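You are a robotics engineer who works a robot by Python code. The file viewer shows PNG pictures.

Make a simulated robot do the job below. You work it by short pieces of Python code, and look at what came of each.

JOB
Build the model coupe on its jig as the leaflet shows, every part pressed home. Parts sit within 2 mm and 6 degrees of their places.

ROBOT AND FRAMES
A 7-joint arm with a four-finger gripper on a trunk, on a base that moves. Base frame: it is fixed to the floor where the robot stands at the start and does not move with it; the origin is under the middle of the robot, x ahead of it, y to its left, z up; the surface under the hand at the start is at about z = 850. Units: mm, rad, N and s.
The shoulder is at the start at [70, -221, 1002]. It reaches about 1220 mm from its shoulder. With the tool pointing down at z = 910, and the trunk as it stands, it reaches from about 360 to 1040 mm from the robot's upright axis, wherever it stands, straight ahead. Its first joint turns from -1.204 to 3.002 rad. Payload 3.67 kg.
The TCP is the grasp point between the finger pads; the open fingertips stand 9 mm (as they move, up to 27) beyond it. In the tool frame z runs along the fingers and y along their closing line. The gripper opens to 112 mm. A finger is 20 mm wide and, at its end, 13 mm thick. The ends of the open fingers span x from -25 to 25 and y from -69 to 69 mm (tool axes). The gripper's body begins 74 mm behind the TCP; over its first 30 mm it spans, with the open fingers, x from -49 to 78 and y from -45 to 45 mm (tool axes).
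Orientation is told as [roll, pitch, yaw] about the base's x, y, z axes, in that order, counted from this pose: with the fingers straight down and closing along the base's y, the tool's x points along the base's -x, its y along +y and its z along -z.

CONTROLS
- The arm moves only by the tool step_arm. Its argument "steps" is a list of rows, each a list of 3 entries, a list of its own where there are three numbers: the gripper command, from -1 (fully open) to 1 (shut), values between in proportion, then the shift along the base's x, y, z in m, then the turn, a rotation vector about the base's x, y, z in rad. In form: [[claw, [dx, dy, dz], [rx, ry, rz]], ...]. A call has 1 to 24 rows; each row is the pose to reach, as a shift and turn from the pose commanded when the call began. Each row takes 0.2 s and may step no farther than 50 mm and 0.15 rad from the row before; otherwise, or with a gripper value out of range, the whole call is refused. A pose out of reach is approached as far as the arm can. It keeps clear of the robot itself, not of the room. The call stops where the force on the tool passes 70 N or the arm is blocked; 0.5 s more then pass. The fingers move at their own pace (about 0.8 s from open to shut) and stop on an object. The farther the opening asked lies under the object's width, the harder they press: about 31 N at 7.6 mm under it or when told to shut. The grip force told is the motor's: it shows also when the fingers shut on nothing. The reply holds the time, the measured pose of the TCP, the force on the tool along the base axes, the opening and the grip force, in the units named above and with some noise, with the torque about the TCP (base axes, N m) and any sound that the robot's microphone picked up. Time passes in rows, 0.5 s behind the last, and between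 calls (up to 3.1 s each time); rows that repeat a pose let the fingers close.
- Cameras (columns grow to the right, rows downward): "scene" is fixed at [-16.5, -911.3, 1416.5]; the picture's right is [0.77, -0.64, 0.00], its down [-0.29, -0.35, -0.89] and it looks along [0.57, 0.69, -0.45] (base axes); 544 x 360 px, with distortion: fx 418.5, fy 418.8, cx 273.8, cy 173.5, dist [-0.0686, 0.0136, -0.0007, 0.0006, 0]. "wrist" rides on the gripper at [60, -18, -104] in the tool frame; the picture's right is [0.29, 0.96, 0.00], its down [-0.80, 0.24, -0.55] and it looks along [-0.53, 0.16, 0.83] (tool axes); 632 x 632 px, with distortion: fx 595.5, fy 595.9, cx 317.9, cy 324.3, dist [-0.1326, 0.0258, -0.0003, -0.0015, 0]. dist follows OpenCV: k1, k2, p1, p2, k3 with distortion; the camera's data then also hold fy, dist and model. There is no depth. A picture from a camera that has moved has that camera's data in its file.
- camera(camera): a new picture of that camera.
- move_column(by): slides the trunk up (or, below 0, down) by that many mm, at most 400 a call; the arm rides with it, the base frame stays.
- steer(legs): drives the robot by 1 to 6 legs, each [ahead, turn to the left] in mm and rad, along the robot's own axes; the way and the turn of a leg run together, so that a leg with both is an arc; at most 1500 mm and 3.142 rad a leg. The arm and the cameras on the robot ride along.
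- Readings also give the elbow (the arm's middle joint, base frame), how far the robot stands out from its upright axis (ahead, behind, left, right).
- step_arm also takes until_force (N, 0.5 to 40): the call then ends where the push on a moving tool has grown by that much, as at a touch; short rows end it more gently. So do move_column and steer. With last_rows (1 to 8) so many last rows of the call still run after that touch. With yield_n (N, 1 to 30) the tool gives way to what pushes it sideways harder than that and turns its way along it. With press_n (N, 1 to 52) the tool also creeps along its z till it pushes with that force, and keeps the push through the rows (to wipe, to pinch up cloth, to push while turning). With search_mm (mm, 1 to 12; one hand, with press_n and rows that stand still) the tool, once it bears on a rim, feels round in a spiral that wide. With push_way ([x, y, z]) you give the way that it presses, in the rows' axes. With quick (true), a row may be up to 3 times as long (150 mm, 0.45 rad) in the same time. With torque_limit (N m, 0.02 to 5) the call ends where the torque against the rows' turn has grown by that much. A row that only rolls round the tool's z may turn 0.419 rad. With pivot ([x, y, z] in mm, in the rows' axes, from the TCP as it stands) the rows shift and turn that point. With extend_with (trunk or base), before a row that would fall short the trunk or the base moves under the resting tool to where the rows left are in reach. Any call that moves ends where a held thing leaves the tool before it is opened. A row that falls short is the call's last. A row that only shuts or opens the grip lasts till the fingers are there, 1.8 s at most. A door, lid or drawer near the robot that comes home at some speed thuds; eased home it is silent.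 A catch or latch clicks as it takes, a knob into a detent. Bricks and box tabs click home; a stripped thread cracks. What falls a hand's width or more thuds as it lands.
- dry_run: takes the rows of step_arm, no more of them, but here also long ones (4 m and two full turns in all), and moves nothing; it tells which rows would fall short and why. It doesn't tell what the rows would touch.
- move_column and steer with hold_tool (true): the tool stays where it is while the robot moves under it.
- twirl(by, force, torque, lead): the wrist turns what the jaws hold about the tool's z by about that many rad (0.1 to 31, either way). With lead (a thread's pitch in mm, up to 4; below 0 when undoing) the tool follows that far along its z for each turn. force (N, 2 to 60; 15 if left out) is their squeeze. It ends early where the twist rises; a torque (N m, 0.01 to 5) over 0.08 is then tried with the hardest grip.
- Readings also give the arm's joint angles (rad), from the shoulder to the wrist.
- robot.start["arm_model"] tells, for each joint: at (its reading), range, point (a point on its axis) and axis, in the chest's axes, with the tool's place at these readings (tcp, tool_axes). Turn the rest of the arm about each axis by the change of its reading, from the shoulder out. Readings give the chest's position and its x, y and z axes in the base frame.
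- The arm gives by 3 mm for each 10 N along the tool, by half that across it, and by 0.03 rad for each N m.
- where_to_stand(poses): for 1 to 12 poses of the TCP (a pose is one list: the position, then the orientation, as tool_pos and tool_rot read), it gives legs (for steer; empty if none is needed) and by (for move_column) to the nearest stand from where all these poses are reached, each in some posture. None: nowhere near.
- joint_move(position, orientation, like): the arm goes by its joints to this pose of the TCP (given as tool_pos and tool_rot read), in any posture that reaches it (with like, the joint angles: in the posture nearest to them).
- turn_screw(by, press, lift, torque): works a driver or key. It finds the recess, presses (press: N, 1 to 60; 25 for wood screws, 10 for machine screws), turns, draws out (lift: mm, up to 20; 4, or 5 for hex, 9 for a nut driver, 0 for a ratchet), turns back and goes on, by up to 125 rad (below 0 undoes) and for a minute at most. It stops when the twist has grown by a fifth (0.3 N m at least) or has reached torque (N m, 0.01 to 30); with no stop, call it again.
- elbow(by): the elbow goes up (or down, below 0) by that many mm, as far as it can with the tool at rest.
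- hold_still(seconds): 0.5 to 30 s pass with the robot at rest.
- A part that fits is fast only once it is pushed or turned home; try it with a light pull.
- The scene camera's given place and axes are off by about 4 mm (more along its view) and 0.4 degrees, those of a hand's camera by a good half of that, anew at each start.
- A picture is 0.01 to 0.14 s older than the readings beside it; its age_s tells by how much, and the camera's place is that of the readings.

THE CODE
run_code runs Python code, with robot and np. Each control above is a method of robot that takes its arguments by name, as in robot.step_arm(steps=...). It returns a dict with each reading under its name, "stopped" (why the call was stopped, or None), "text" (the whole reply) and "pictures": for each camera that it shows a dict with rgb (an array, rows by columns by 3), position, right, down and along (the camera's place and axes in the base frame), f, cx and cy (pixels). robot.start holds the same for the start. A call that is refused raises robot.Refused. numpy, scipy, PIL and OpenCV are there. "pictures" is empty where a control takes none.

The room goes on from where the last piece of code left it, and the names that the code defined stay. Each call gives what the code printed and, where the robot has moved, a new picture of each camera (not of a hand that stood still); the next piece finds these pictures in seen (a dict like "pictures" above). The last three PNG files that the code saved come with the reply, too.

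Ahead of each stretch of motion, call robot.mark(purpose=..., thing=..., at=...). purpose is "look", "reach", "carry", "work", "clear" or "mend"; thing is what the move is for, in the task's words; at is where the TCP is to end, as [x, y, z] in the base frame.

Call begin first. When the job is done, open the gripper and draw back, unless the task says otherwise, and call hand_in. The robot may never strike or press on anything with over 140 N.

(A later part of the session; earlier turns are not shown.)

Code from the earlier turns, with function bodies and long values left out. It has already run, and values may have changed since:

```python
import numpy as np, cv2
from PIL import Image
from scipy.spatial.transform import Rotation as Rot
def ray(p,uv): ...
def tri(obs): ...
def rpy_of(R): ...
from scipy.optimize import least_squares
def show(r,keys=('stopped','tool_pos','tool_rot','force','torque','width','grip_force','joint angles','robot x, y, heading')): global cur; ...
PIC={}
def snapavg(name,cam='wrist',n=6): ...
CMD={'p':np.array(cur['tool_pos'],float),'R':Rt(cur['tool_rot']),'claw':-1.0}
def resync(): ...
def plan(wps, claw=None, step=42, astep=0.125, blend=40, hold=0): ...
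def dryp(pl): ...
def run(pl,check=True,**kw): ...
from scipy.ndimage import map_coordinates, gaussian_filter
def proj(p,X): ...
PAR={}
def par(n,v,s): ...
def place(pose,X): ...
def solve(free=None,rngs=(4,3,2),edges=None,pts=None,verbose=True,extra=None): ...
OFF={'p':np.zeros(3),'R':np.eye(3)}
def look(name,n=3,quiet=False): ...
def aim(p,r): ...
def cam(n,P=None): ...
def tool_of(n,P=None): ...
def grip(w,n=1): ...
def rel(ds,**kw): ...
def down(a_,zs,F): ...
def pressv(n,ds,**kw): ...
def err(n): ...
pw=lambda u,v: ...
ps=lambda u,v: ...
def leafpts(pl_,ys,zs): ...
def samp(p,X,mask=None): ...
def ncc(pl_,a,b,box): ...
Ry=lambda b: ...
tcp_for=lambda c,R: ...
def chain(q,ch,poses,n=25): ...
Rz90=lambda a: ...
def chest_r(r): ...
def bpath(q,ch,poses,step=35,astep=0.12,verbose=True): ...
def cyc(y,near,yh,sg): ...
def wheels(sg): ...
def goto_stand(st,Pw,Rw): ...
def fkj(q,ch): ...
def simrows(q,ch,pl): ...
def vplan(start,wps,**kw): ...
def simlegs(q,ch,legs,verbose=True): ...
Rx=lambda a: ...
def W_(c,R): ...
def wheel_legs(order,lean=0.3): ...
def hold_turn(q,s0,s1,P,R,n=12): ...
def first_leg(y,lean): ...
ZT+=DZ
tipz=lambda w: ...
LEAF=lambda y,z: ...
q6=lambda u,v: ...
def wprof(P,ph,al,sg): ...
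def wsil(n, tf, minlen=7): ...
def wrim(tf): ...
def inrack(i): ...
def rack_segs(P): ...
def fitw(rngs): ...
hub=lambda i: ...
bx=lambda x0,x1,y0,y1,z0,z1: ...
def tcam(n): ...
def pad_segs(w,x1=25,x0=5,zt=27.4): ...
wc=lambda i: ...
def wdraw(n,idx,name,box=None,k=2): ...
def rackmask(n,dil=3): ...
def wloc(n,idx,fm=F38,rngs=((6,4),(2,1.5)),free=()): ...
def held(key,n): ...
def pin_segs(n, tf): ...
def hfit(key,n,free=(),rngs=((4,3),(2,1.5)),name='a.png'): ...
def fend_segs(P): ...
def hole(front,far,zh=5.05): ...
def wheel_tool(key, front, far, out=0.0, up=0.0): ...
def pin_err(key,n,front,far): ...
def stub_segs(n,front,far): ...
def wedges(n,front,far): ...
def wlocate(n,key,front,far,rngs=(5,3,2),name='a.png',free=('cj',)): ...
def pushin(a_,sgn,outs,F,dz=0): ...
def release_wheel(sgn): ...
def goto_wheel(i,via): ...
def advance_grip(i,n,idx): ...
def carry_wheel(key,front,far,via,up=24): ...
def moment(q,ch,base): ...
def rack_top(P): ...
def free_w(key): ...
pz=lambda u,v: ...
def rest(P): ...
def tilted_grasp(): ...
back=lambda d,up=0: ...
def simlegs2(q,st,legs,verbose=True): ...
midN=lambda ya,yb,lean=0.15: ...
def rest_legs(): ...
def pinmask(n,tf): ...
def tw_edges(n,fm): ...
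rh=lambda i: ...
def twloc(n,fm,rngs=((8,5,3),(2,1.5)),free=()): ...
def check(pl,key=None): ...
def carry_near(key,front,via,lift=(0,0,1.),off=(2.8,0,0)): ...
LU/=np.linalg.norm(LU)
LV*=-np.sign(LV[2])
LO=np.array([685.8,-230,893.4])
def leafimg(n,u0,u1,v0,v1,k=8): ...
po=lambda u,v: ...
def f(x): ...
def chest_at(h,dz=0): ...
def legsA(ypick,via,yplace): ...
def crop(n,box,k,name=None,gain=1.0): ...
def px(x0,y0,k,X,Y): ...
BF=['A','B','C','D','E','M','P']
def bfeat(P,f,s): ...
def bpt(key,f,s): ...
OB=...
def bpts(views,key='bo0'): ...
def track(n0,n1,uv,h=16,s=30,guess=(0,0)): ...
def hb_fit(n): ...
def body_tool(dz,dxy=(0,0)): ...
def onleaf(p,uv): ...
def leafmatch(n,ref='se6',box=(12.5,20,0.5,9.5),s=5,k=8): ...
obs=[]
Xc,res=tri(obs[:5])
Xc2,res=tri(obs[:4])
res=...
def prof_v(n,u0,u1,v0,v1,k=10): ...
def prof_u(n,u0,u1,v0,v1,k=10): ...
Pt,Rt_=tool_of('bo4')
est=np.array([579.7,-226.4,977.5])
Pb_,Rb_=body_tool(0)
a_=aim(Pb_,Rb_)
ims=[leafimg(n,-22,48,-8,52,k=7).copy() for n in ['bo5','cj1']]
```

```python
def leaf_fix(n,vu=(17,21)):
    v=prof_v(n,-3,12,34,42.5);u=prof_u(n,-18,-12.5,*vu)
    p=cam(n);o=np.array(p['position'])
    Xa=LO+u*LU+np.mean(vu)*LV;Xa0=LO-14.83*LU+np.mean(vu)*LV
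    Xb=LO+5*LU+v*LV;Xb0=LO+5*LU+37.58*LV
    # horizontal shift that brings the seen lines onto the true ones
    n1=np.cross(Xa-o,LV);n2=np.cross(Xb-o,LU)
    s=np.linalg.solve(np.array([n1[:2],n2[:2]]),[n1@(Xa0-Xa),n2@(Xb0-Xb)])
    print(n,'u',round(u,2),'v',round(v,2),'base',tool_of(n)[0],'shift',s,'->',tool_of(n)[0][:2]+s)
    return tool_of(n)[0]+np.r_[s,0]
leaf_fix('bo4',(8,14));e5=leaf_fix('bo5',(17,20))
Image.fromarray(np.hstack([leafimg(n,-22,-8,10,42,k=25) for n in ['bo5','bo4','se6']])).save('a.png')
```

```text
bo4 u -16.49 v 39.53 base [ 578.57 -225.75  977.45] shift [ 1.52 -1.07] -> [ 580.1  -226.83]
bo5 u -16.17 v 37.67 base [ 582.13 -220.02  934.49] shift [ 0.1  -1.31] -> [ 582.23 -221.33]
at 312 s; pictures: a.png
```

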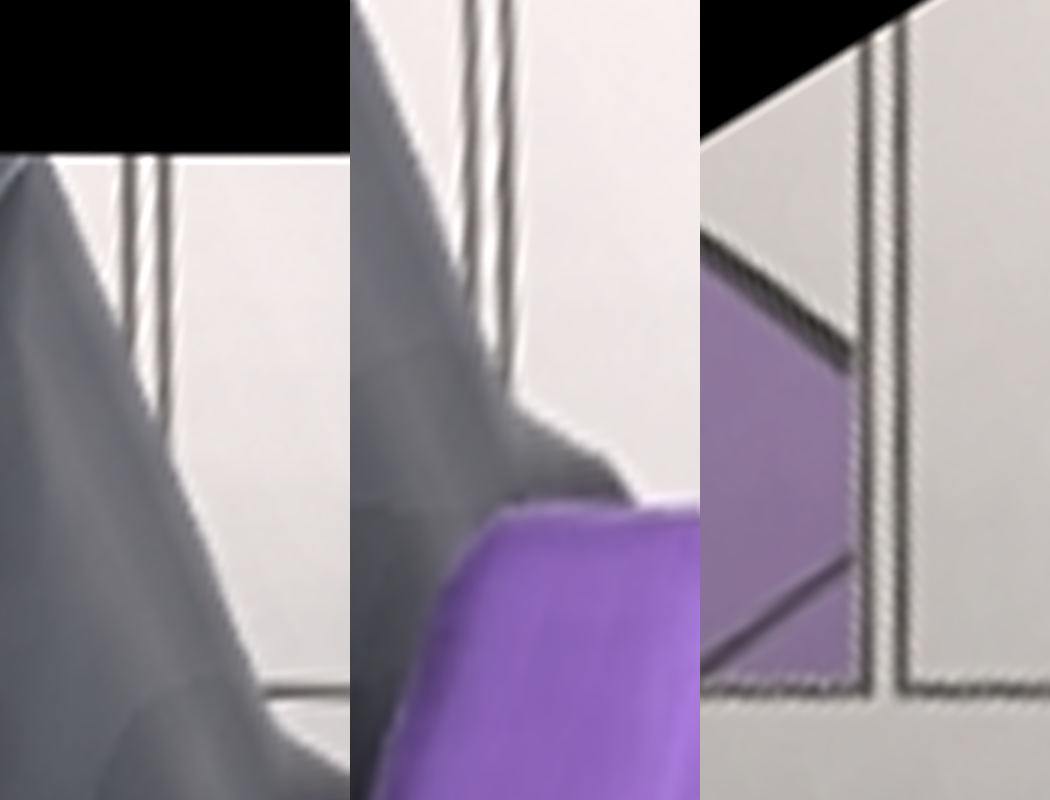

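```python
Pt,Rt_=tool_of('bo5');est=np.array([582.1,-221.1,934.5]);err=est-Pb_;print(err)
dR=Rot.from_matrix(Rb_@Rt_.T).as_rotvec()*0.5;print(dR)
base_=CMD['p']-[0.8*err[0],0.8*err[1],err[2]];Rn=Rot.from_rotvec(dR).as_matrix()@CMD['R']
OFF['p']=est-CMD['p']
a_=(base_,Rn)
r=down(a_,[14.5,11],5)
look('bo6',4);e6=leaf_fix('bo6',(19.5,22));print(e6-Pb_)
Image.fromarray(np.hstack([leafimg(n,-22,-8,10,42,k=25) for n in ['bo6','bo5']])).save('a.png')
```

```text
[ 1.69  2.49 17.92]
[-0.  0.  0.]
stopped: None; tool_pos: [579.5, -221.7, 929.3]; tool_rot: [-0.008, -0.001, 1.567]; force: [0.1, -0.6, -0.3]; torque: [-0.04, -0.04, 0.0]; width: 95.3; grip_force: 30.4; joint angles: [2.096, 0.208, -0.817, 1.993, -1.861, 0.628, -0.094]; robot x, y, heading: [-2.7, 334.7, 0.172]
  >> joints allow a turn about the tool's z of: [3.142, -3.665] | stops so far: 1
bo6 cam-implied tool [ 580.42 -223.99  927.51] [-0.0079, -0.0041, 1.5659] - cmd [ 0.66 -1.13 -0.24] [-0.5 -1.3 -1.3] - reading [ 0.92 -2.29 -1.79]
bo6 u nan v 37.34 base [ 579.73 -222.27  928.85] shift [nan nan] -> [nan nan]
[  nan   nan 12.28]
at 313 s; pictures: scene, wrist, a.png
```

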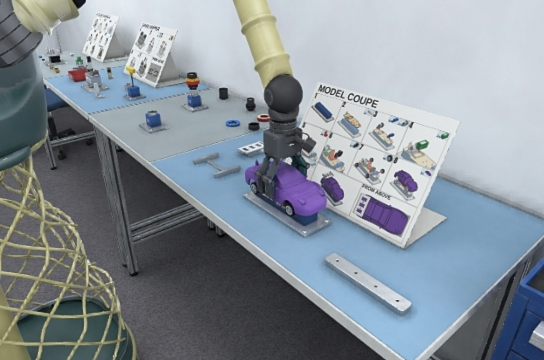

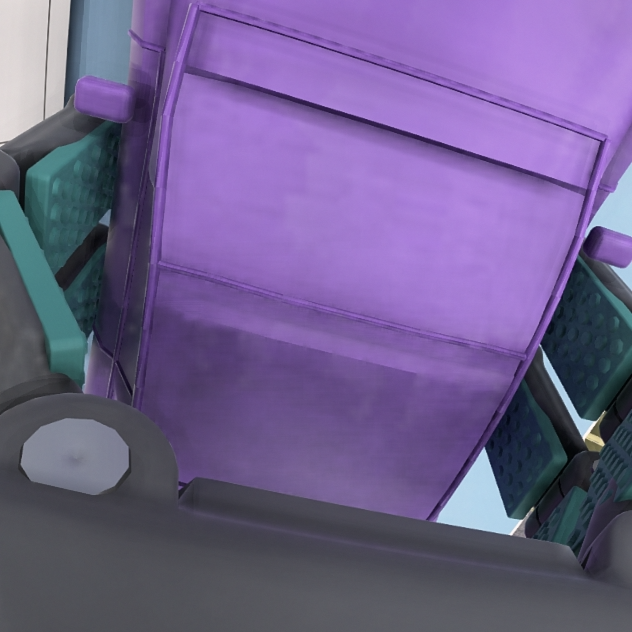

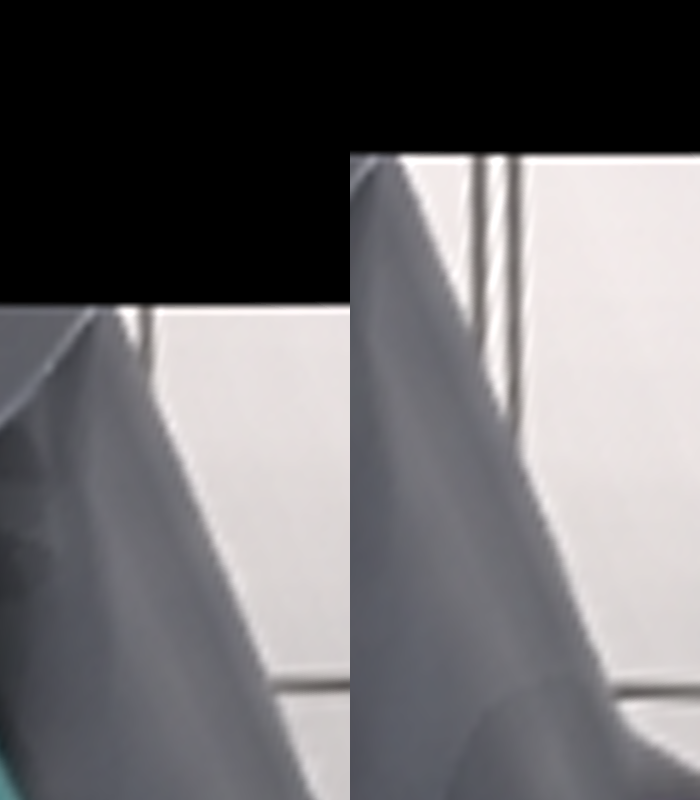

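```python
OFF['p']=np.array([579.6,-224.1,928.5])-CMD['p']
a_=(a_[0]+[0.4,0.2,0],a_[1])
r=down(a_,[9,7,5,3,1.5,0,-1.5,-3,-4.5],6)
look('bo7',4);snapavg('s12','scene',10);crop('s12',(220,130,350,250),8,'b.png')
```

```text
stopped: stopped in row 6: the force on the tool changed by as much as was asked; the commanded pose now lies on the row's line, as far along as the tool got; tool_pos: [580.1, -223.4, 920.5]; tool_rot: [-0.005, -0.003, 1.564]; force: [-0.6, -2.3, -1.2]; torque: [-0.01, 0.1, 0.04]; width: 95.3; grip_force: 31.0; joint angles: [2.084, 0.215, -0.81, 1.986, -1.852, 0.623, -0.099]; robot x, y, heading: [-2.7, 334.7, 0.172]
  >> joints allow a turn about the tool's z of: [3.142, -3.665] | heard: snap | stops so far: 1 | stopped in row 6: the force on the tool changed by as much as was asked; the commanded pose now lies on the row's line, as far along as the tool got
bo7 cam-implied tool [ 580.42 -222.46  920.1 ] [-0.0055, -0.0016, 1.5667] - cmd [0.26 0.19 0.35] [-3.   1.1 -0.4] - reading [ 0.32  0.94 -0.4 ]
pos spread [0. 0. 0.]
at 315 s; pictures: scene, wrist, b.png
```

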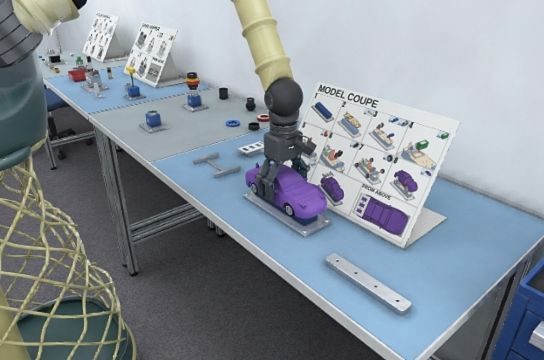

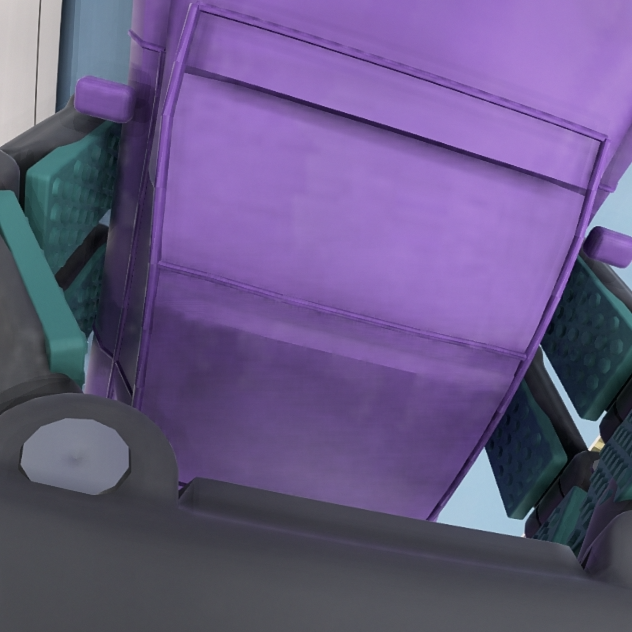

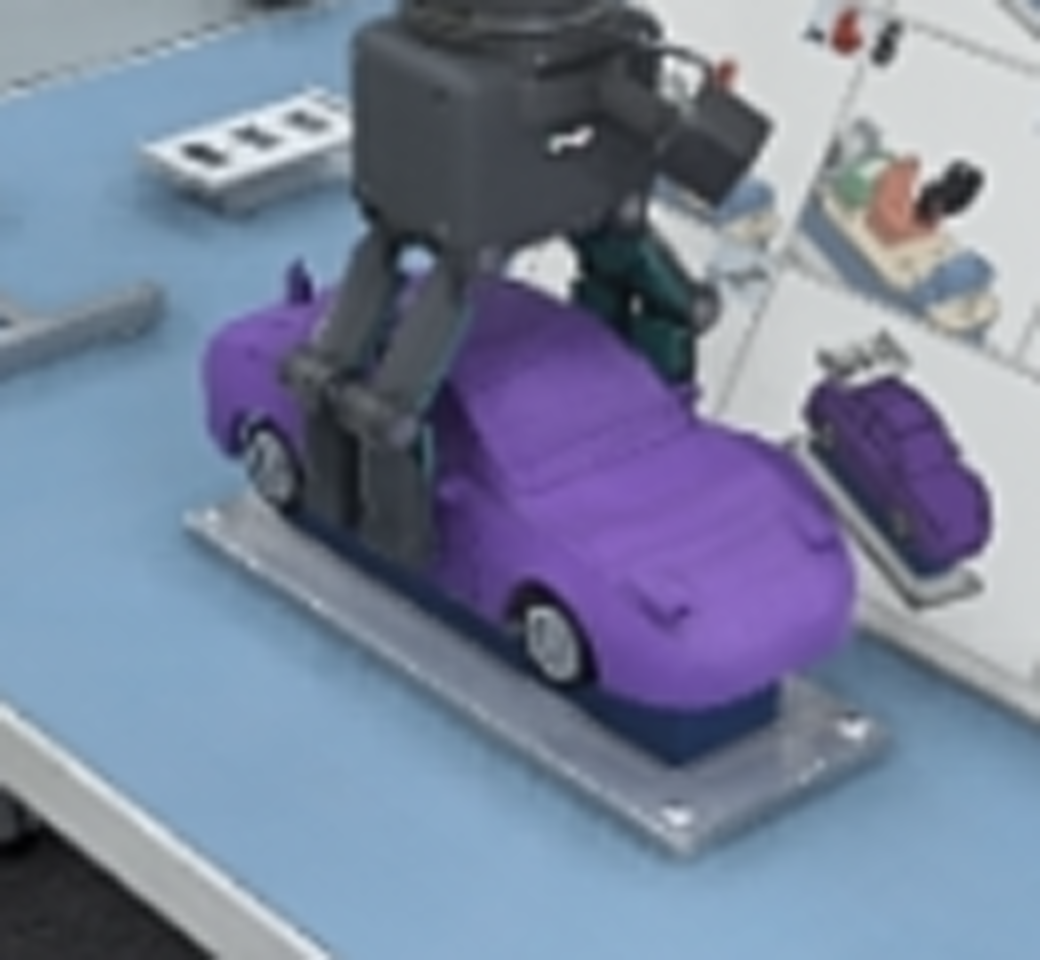

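```python
robot.mark(purpose='work',thing='body',at=[580.3,-223.4,919.5])
r=pressv(15,[[0,0,0]]*4)
look('bo8',3)
for k in [('A',1),('A',-1),('B',1),('B',-1),('M',1)]:
    u2,sc=track('bo7','bo8',OB['bo3'][k],h=12,s=8);print(k,np.round(u2-OB['bo3'][k],1),round(sc,2))
print(prof_v('bo7',-3,12,34,42.5),prof_v('bo8',-3,12,34,42.5))
```

```text
stopped: None; tool_pos: [580.1, -223.4, 920.3]; tool_rot: [-0.005, -0.005, 1.564]; force: [0.6, -2.6, 14.4]; torque: [0.12, 0.15, 0.04]; width: 95.3; grip_force: 31.0; joint angles: [2.08, 0.216, -0.81, 1.983, -1.854, 0.627, -0.098]; robot x, y, heading: [-2.7, 334.7, 0.172]
  >> mean force: [-0.25, -3.25, 10.9] | joints allow a turn about the tool's z of: [3.142, -3.665] | stops so far: 1
bo8 cam-implied tool [ 581.35 -222.12  920.35] [-0.0061, -0.006, 1.5673] - cmd [1.19 0.54 0.4 ] [1.3 0.5 0.1] - reading [1.25 1.28 0.05]
('A', 1) [-0.4  0.4] 0.95
('A', -1) [0.3 0.8] 0.99
('B', 1) [-0.3  0.8] 0.98
('B', -1) [-0.   0.9] 0.99
('M', 1) [-2.5  0.1] 0.99
38.02711841482383 37.68816359484488
at 316 s; pictures: scene, wrist
```

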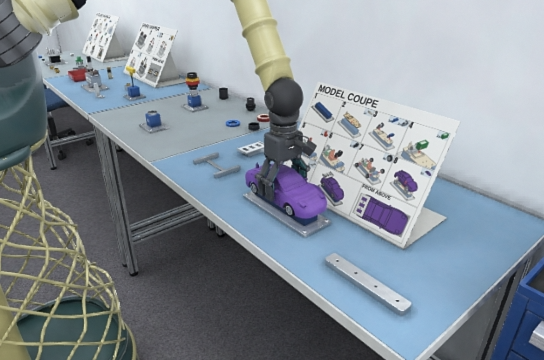

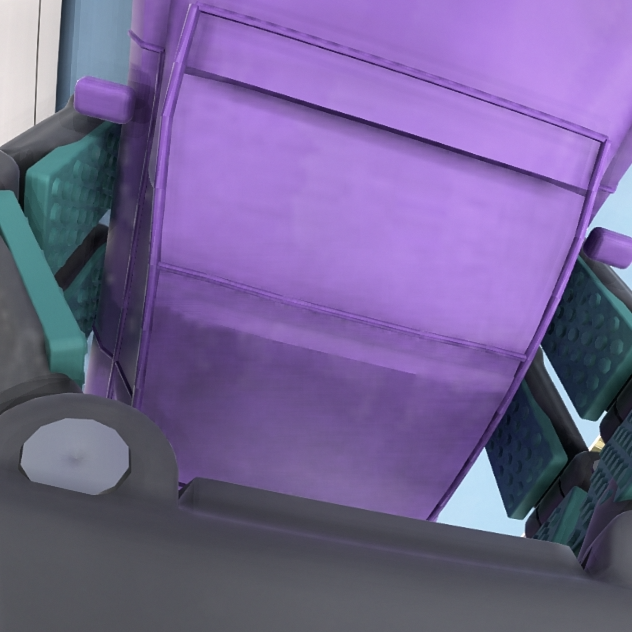

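```python
r=rel([[0,0,3.5],[0,0,6],[0,0,7],[0,0,7.7],[0,0,8.3],[0,0,8.3]])
snapavg('s13','scene',12)
d=np.abs(PIC['s13']['rgb'].astype(float)-PIC['s12']['rgb']).mean(2)
Image.fromarray(np.hstack([crop('s12',(240,160,335,235),7),crop('s13',(240,160,335,235),7)])).save('a.png')
for nm,uv in (('rear wheel',(253.5,188)),('front wheel',(289,210.5)),('headlight',(302,205)),('jig screw',(304.5,232))):
    print(nm,np.round(track('s12','s13',uv,h=3,s=3)[0]-uv,2))
```

```text
stopped: None; tool_pos: [580.3, -223.3, 921.9]; tool_rot: [-0.003, -0.003, 1.566]; force: [-0.9, -2.0, -3.6]; torque: [-0.11, 0.06, 0.01]; width: 95.3; grip_force: 30.7; joint angles: [2.084, 0.211, -0.812, 1.988, -1.852, 0.627, -0.099]; robot x, y, heading: [-2.7, 334.7, 0.172]
  >> joints allow a turn about the tool's z of: [3.142, -3.665] | stops so far: 1
pos spread [0. 0. 0.]
rear wheel [0.13 0.01]
front wheel [ 0.07 -0.75]
headlight [-0.57 -0.77]
jig screw [ 0.04 -0.09]
at 317 s; pictures: scene, wrist, a.png
```

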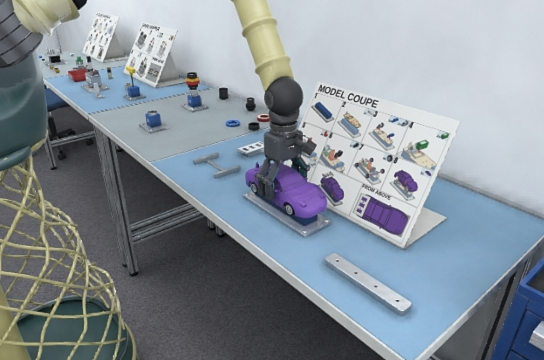

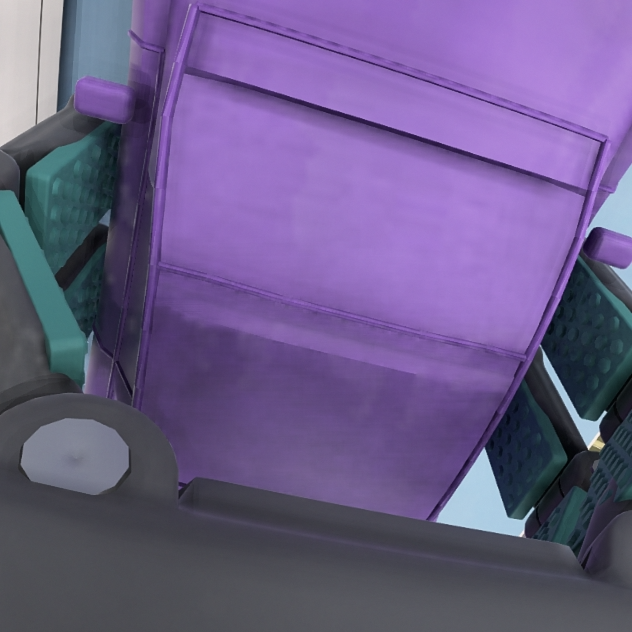

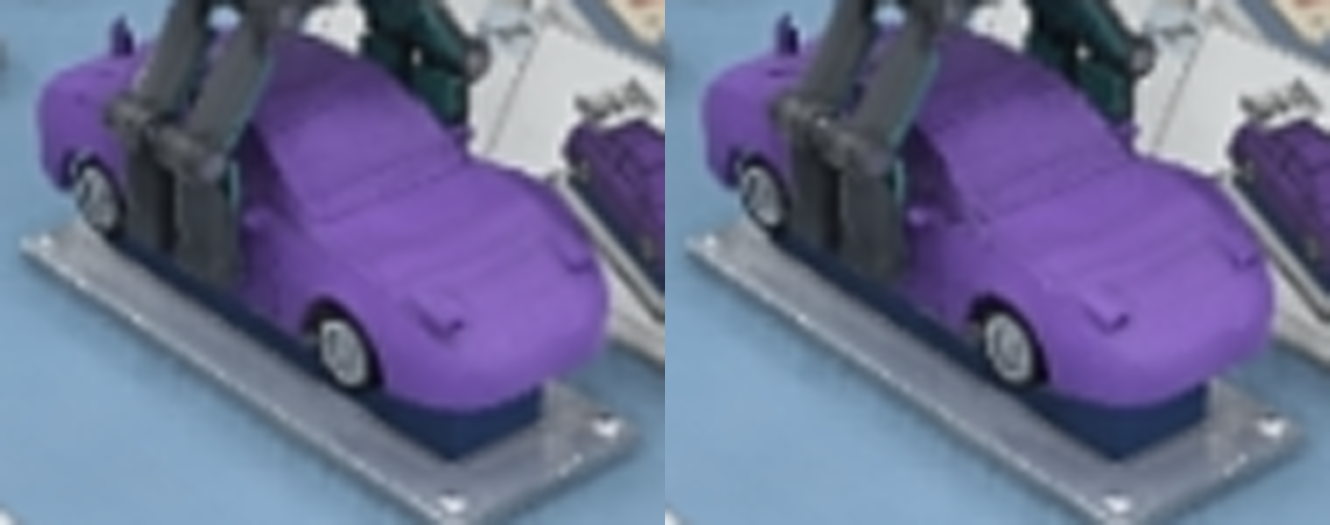

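```python
def flow(n0,n1,box):
    x0,y0,x1,y1=box;g=[cv2.GaussianBlur(PIC[n]['rgb'].astype(np.float32),(0,0),0.8) for n in (n0,n1)]
    U,V=np.meshgrid(np.arange(x0,x1,.5),np.arange(y0,y1,.5))
    s=lambda im,d:np.stack([map_coordinates(im[...,c],[V+d[1],U+d[0]],order=3) for c in range(3)],-1)
    A=s(g[0],(0,0));A=(A-A.mean((0,1)))/A.std()
    def f(d):
        B=s(g[1],d);B=(B-B.mean((0,1)))/B.std();return (A-B).ravel()
    return least_squares(f,[0.01,0.01],diff_step=None,x_scale=1,jac='3-point').x
for nm,bx in (('rear hub',(251,185,256,192)),('front hub',(286,207,292,214)),('tail',(243,168,252,182)),('wing post',(254,161,260,168)),('nose',(315,205,330,218)),('jig',(300,228,310,238))):
    print(nm,np.round(flow('s12','s13',bx),2),'| vs s9',np.round(flow('s9','s12',bx),2) if 'hub' in nm else '')
Image.fromarray(np.hstack([crop(n,(242,160,268,200),16) for n in ('s9','s12','s13')])).save('a.png')
```

```text
rear hub [0.11 0.13] | vs s9 [0.47 0.13]
front hub [ 0.07 -0.82] | vs s9 [ 0.1  -0.02]
tail [-0.01 -0.36] | vs s9 
wing post [ 0.02 -0.3 ] | vs s9 
nose [-0.1 -0.4] | vs s9 
jig [ 0.02 -0.03] | vs s9
at 317 s; pictures: a.png
```

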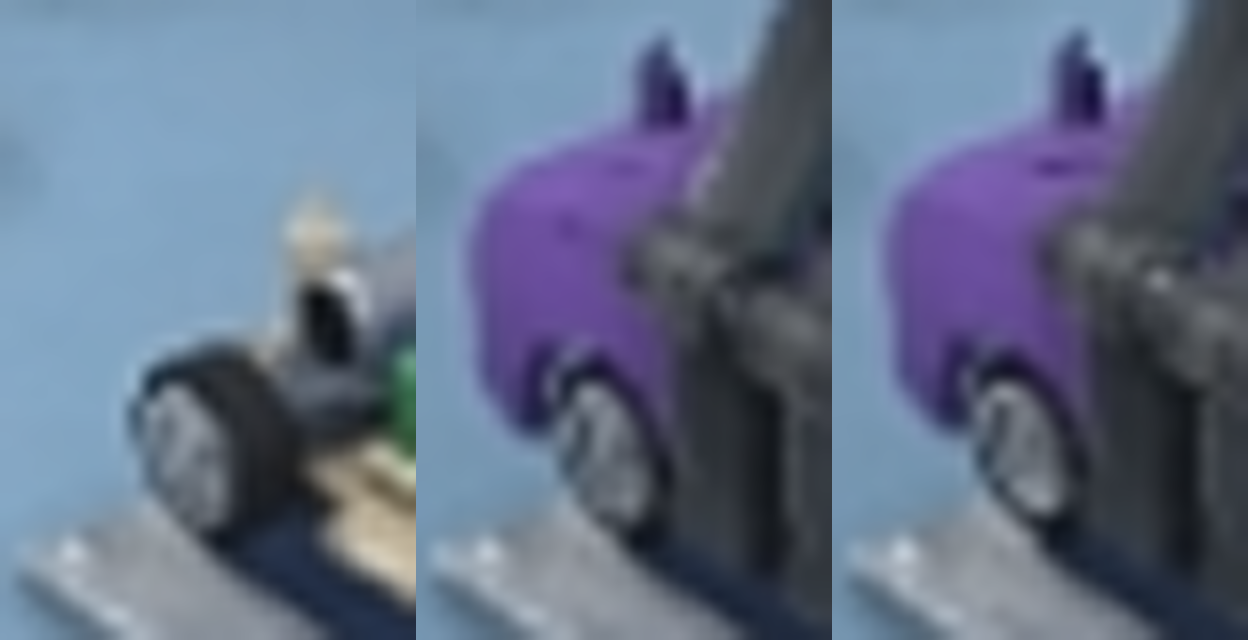

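```python
Xw=np.array([732,106,871.]);c_=[]
for n in PIC:
    p=PIC[n]
    if p['rgb'].shape[0]!=632 or 'position' not in p: continue
    try: p=cam(n)
    except Exception: pass
    d=(Xw-p['position'])@np.array(p['along']);uv=proj(p,Xw)[0]
    if d>0 and 0<uv[0]<632 and 0<uv[1]<500 and np.linalg.norm(Xw-p['position'])/d<1.3: c_.append((n,round(d),uv.round().tolist(),p['rgb'][int(uv[1]),int(uv[0])].tolist()))
print(c_)
ims=[]
for n,d,uv,_ in c_[:8]:
    p=cam(n) if 'reading' in PIC[n] else PIC[n]
    U,V=np.meshgrid(np.arange(665,800,1/3),np.arange(156,56,-1/3));uv=proj(p,np.c_[U.ravel(),V.ravel(),np.full(U.size,871.)]).reshape(U.shape+(2,)).astype(np.float32)
    im=cv2.remap(p['rgb'],uv[...,0],uv[...,1],cv2.INTER_CUBIC);cv2.putText(im,n,(5,20),0,0.6,(255,0,0),2);ims.append(im)
while len(ims)%3: ims.append(ims[0]*0)
Image.fromarray(np.vstack([np.hstack(ims[i:i+3]) for i in range(0,len(ims),3)])).save('a.png')
Image.fromarray(np.vstack([np.hstack([leafimg(n,-115,-10,-70,40,k=6) for n in pair]) for pair in (('w19','w20'),('cj1','mo11'))])).save('b.png')
```

```text
[('leaf1', 753, [628.0, 293.0], [46, 85, 86]), ('ch1', 293, [582.0, 305.0], [47, 88, 87]), ('tmp', 293, [583.0, 306.0], [44, 84, 84]), ('ba1', 165, [117.0, 18.0], [248, 245, 244]), ('bo_0', 316, [512.0, 394.0], [41, 74, 74])]
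at 317 s; pictures: a.png, b.png
```

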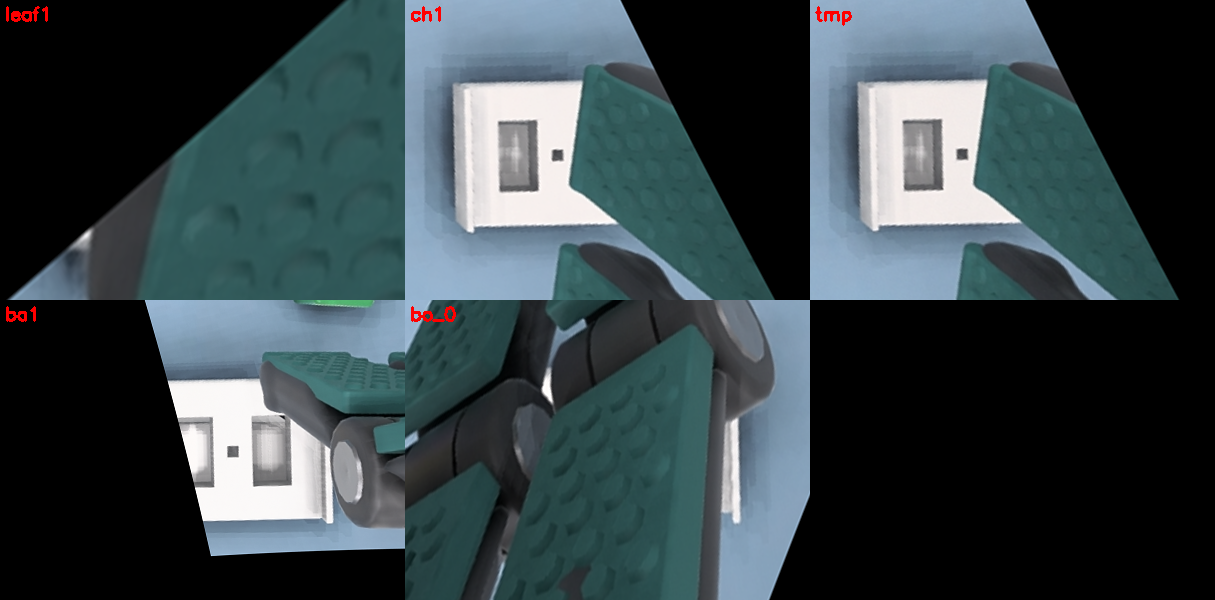

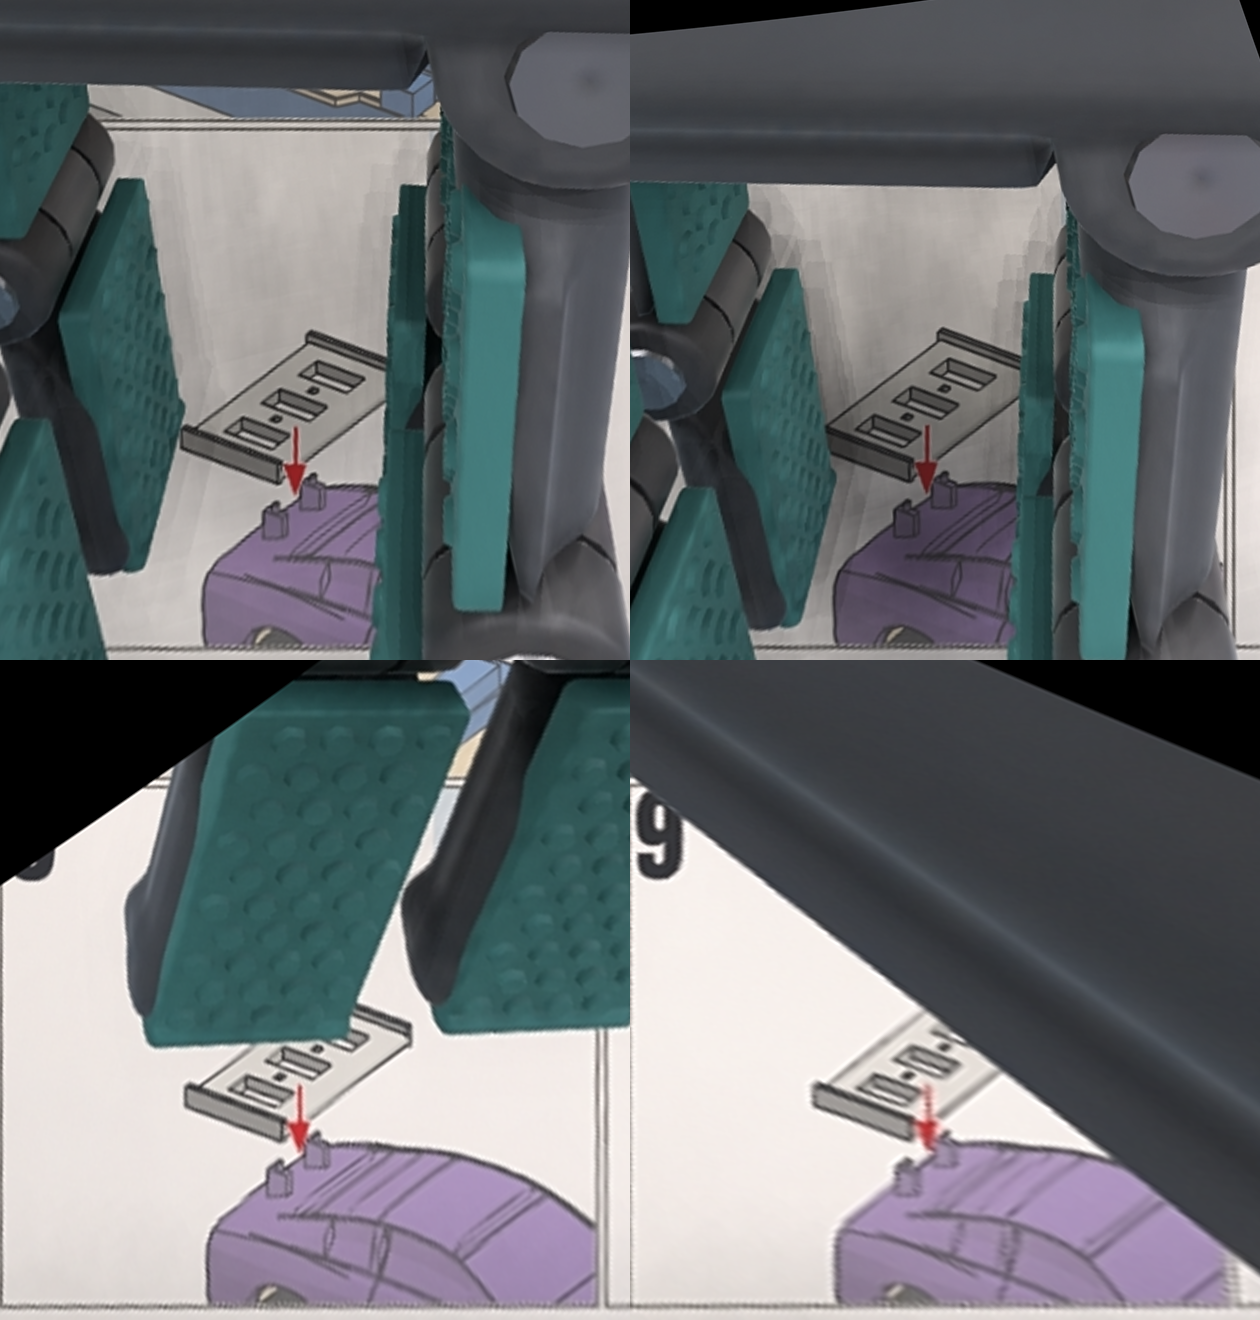

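```python
robot.mark(purpose='clear',thing='body',at=[580,-223,985])
c0=CMD['claw']
r=robot.step_arm(steps=[[c0,[0,0,-0.0024],[0,0,0]],[c0,[0,0,-0.0024],[0,0,0]]]);show(r);CMD['p']=CMD['p']+[0,0,-2.4]
r=grip(110);resync()
look('bo9',3)
wz=np.array([731,106,955.])
pl=plan([(CMD['p']+[0,0,62],CMD['R']),((610,-70,990),[0,0,np.pi/2]),((715,85,975),[0,0,np.pi/2]),(wz,[0,0,np.pi/2])],claw=-1,blend=45)
check(pl);print(dryp(pl))
```

```text
stopped: None; tool_pos: [579.3, -223.5, 920.2]; tool_rot: [-0.005, -0.003, 1.566]; force: [1.2, -4.2, 0.0]; torque: [-0.09, 0.01, 0.0]; width: 95.3; grip_force: 30.6; joint angles: [2.084, 0.213, -0.81, 1.988, -1.85, 0.625, -0.103]; robot x, y, heading: [-2.7, 334.7, 0.172]
  >> joints allow a turn about the tool's z of: [3.142, -3.665] | stops so far: 1
stopped: None; tool_pos: [579.5, -222.9, 921.4]; tool_rot: [-0.004, -0.005, 1.568]; force: [-0.2, -0.4, -0.3]; torque: [0.02, 0.02, 0.0]; width: 110.0; grip_force: 0.0; joint angles: [2.084, 0.213, -0.812, 1.986, -1.852, 0.628, -0.099]; robot x, y, heading: [-2.7, 334.7, 0.172]
  >> mean force: [0.15, -0.51, -0.29] | joints allow a turn about the tool's z of: [3.142, -3.665] | stops so far: 1
bo9 cam-implied tool [ 579.15 -221.87  920.41] [-0.0046, -0.0065, 1.5681] - cmd [-0.35  1.03 -0.99] [ 1.5 -0.6  0.1] - reading [-0.35  1.03 -0.99]
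rows 12 q end [2.16, -0.26, -0.49, 1.91, -2.07, 0.63, 0.68] step [0.04, 0.07, 0.06, 0.05, 0.07, 0.04, 0.12] marg 0.12 s6 0.63 err 0.0 lat -423 fwd 439
   [580, -223, 944] low [548, -248, 917] cam [597, -303, 1049]
   [596, -142, 987] low [564, -167, 960] cam [613, -222, 1092]
   [638, -29, 986] low [670, -4, 959] cam [656, -109, 1091]
   [706, 72, 976] low [738, 97, 949] cam [724, -8, 1081]
every row is in reach
at 319 s; pictures: scene, wrist
```

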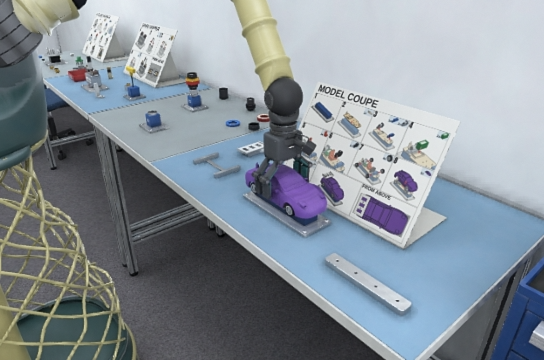

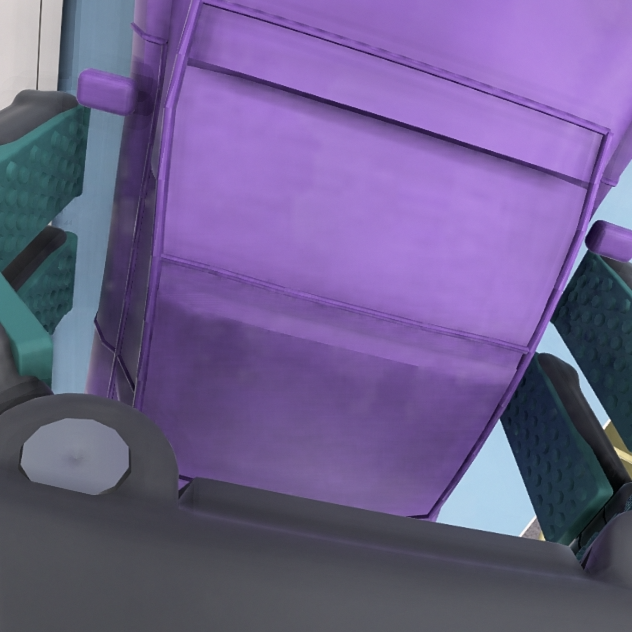

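```python
pl=plan([(CMD['p']+[0,0,52],CMD['R']),((582,-165,980),[0,0,np.pi/2])],claw=-1,blend=25)
r=run(pl)
look('bo10',5);crop('bo10',(0,0,632,632),2,'a.png')
par('bo1j',[580.3,-232.3,893.5,-1.571],[1,1,1,.005])
uv=proj(cam('bo10'),[place(PAR['bo1j'],bfeat(PAR,'P',s)) for s in (1,-1)]);print(uv)
c=uv.mean(0).astype(int);crop('bo10',(c[0]-90,c[1]-80,c[0]+90,c[1]+50),7,'b.png')
```

```text
stopped: None; tool_pos: [582.9, -165.2, 979.7]; tool_rot: [-0.004, -0.003, 1.567]; force: [-0.1, -0.9, -0.4]; torque: [0.0, 0.0, 0.0]; width: 110.0; grip_force: 0.2; joint angles: [2.164, 0.063, -0.831, 2.091, -1.881, 0.672, -0.019]; robot x, y, heading: [-2.7, 334.7, 0.172]
  >> joints allow a turn about the tool's z of: [2.967, -3.665] | stops so far: 1
  err vs cmd [ 0.9 -0.2 -0.3] [ 3.  -4.  -3.8] mrad
bo10 cam-implied tool [ 581.61 -165.02  980.16] [-0.0048, -0.004, 1.5674] - cmd [-0.39 -0.02  0.16] [ 4.  -4.8 -3.4] - reading [-1.29  0.18  0.46]
[[256.39 315.42]
 [346.18 337.55]]
at 320 s; pictures: scene, wrist, a.png, b.png
```

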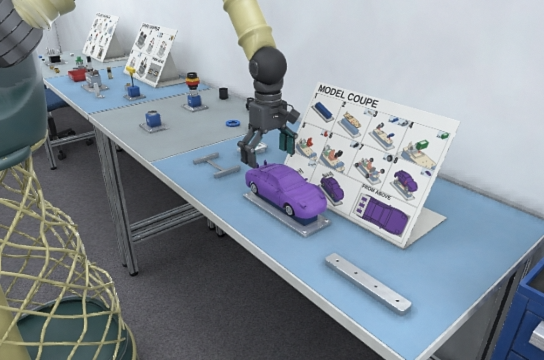

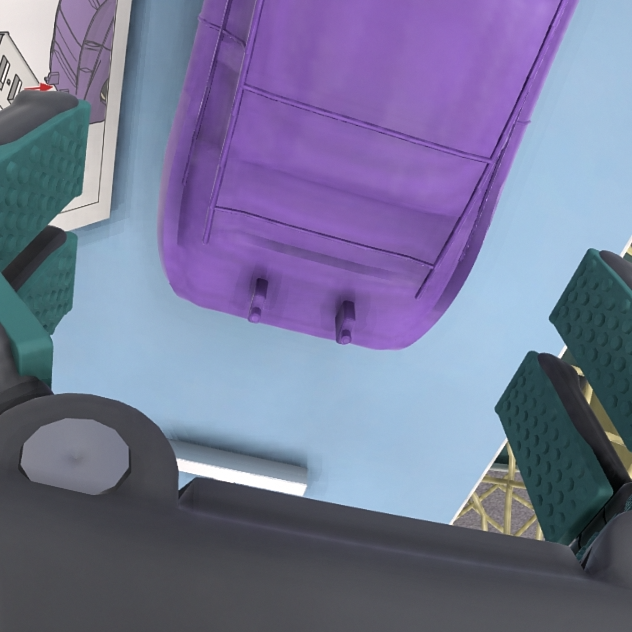

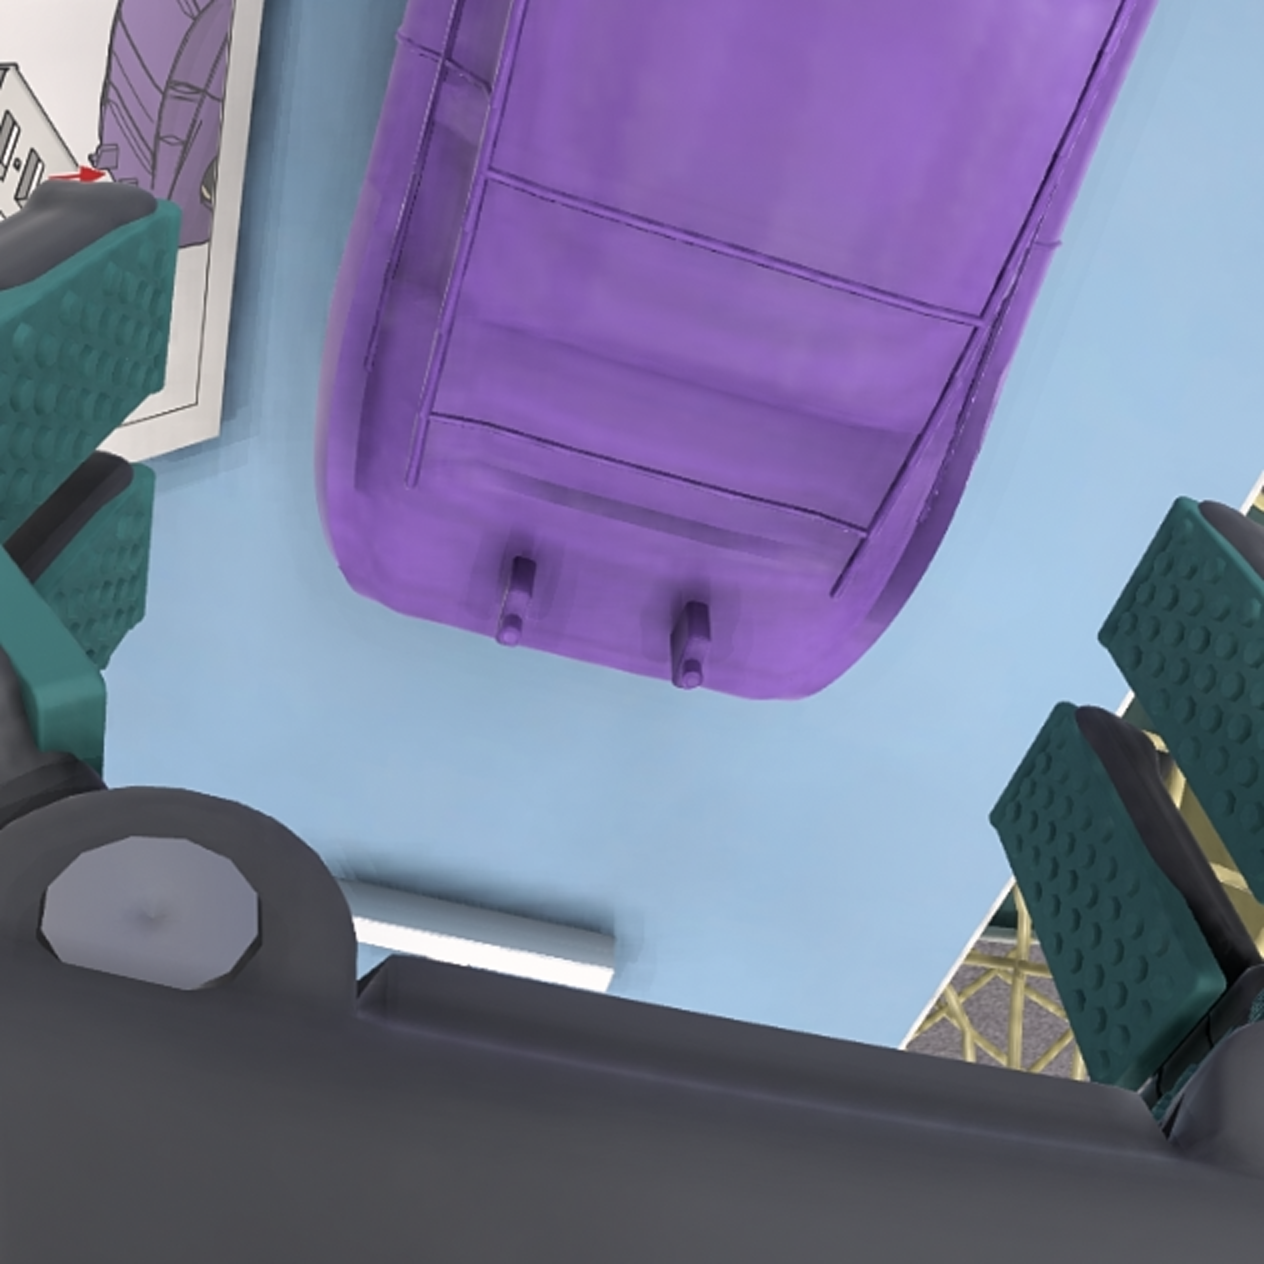

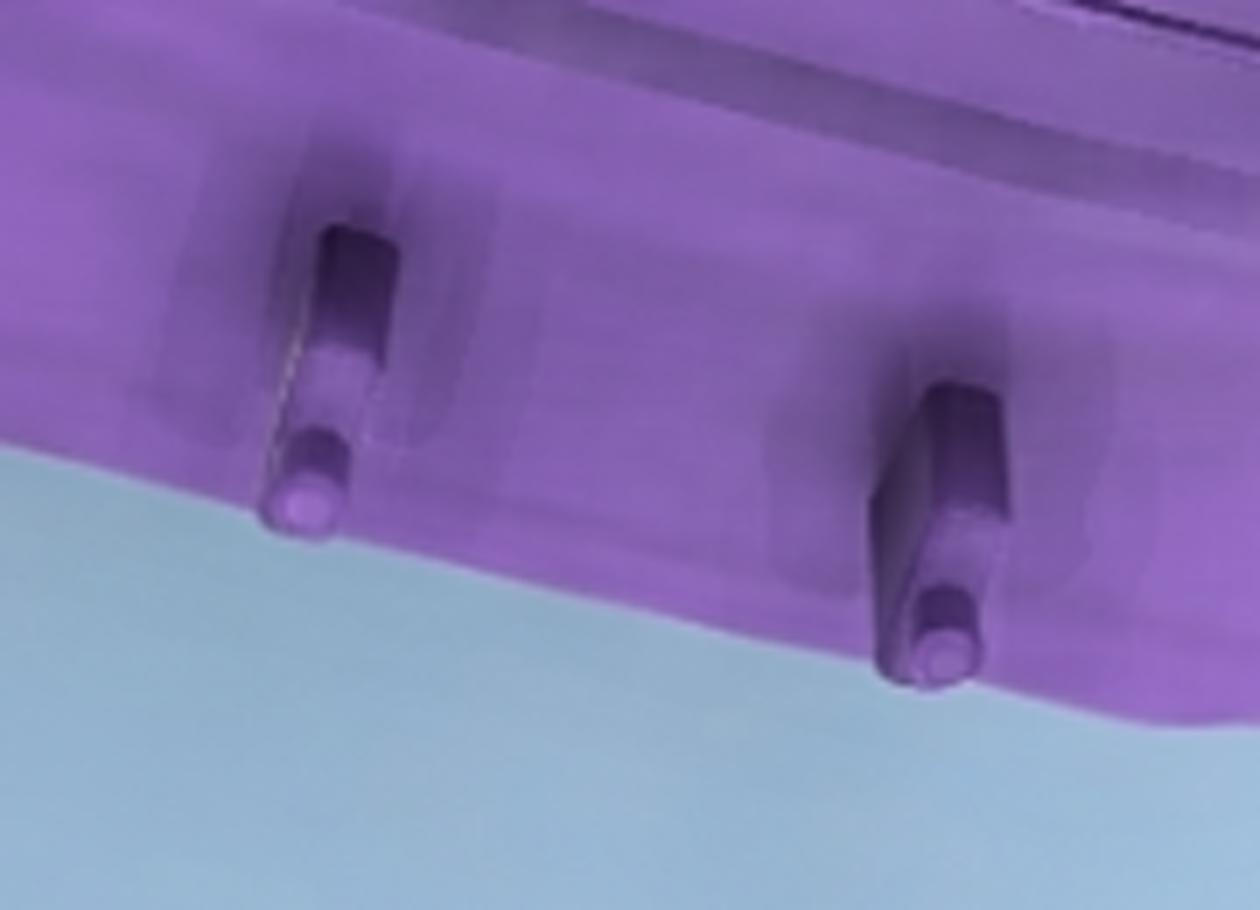

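```python
OB['bo10']={('P',1):px(c[0]-90,c[1]-80,7,302,506),('P',-1):px(c[0]-90,c[1]-80,7,944,657)}
OB['bo10'].update({k:px(0,0,2,*v) for k,v in {('C',1):(487,172),('C',-1):(985,323),('D',1):(427,413),('D',-1):(870,533),('E',1):(411,486),('E',-1):(835,595)}.items()})
solve(free=['bo0','bo1j','e_bo1','e_over1','e_bo2','e_bo10']+['b'+f for f in BF],rngs=(1,),edges=[],pts=bpts(['bo1','over1'])+[(n,f,uv,1.5) for n,f,uv,s in bpts(['bo2'])]+bpts(['bo10'],'bo1j'),verbose=True)
robot.mark(purpose='reach',thing='wing',at=[731,106,950])
pl=plan([((615,-50,985),[0,0,np.pi/2]),((720,92,965),[0,0,np.pi/2]),((731,106,948),[0,0,np.pi/2])],claw=-1,blend=45)
for c_,p_,R_ in pl: print(np.round(p_).tolist(),'far finger',round(LEAF(-106,p_[2]-10)-p_[0]-69) if p_[1]<-70 else '', 'cam',round(LEAF(-106,p_[2]+75)-p_[0]-50) if p_[1]<10 else '')
r=run(pl)
if r:
    look('wi1',5);crop('wi1',(0,0,632,632),2,'a.png')
```

```text
edges []
pts 0.5
bo0 [570.0838, 341.4224, 850.1, 1.5009] +- [0.36, 0.44, 0.01, 0.001]
bo1j [580.3212, -232.1245, 894.0752, -1.5717] +- [0.484, 0.517, 0.613, 0.002]
bA [41.77, 34.64, 39.54] +- [0.273, 0.205, 0.879]
bB [6.92, 31.17, 56.39] +- [0.27, 0.169, 0.695]
bC [-34.97, 29.87, 59.45] +- [0.278, 0.137, 0.664]
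bD [-69.55, 31.07, 49.45] +- [0.348, 0.145, 0.68]
bE [-82.08, 31.39, 46.35] +- [0.372, 0.146, 0.682]
bM [23.88, 47.04, 38.3] +- [0.266, 0.229, 0.795]
bP [-94.95, 13.17, 57.37] +- [0.328, 0.101, 0.597]
[588.0, -143.0, 981.0] far finger 69 cam 136
[600.0, -103.0, 983.0] far finger 58 cam 126
[613.0, -64.0, 984.0] far finger  cam 113
[632.0, -28.0, 982.0] far finger  cam 93
[656.0, 5.0, 977.0] far finger  cam 67
[681.0, 39.0, 973.0] far finger  cam 
[705.0, 72.0, 968.0] far finger  cam 
[724.0, 96.0, 959.0] far finger  cam 
[731.0, 106.0, 948.0] far finger  cam 
stopped: None; tool_pos: [731.4, 105.2, 947.0]; tool_rot: [0.003, 0.003, 1.566]; force: [0.1, 0.0, 0.0]; torque: [0.0, -0.01, 0.01]; width: 110.0; grip_force: 0.0; joint angles: [2.15, -0.239, -0.468, 1.902, -2.091, 0.604, 0.703]; robot x, y, heading: [-2.7, 334.7, 0.172]
  >> joints allow a turn about the tool's z of: [2.443, -4.189] | stops so far: 1
  err vs cmd [ 0.4 -0.8 -1. ] [-3.   3.  -4.8] mrad
wi1 cam-implied tool [731.76 106.33 946.15] [0.0015, 0.0013, 1.5672] - cmd [ 0.76  0.33 -1.85] [-1.3  1.5 -3.6] - reading [ 0.36  1.13 -0.85]
at 322 s; pictures: scene, wrist, a.png
```

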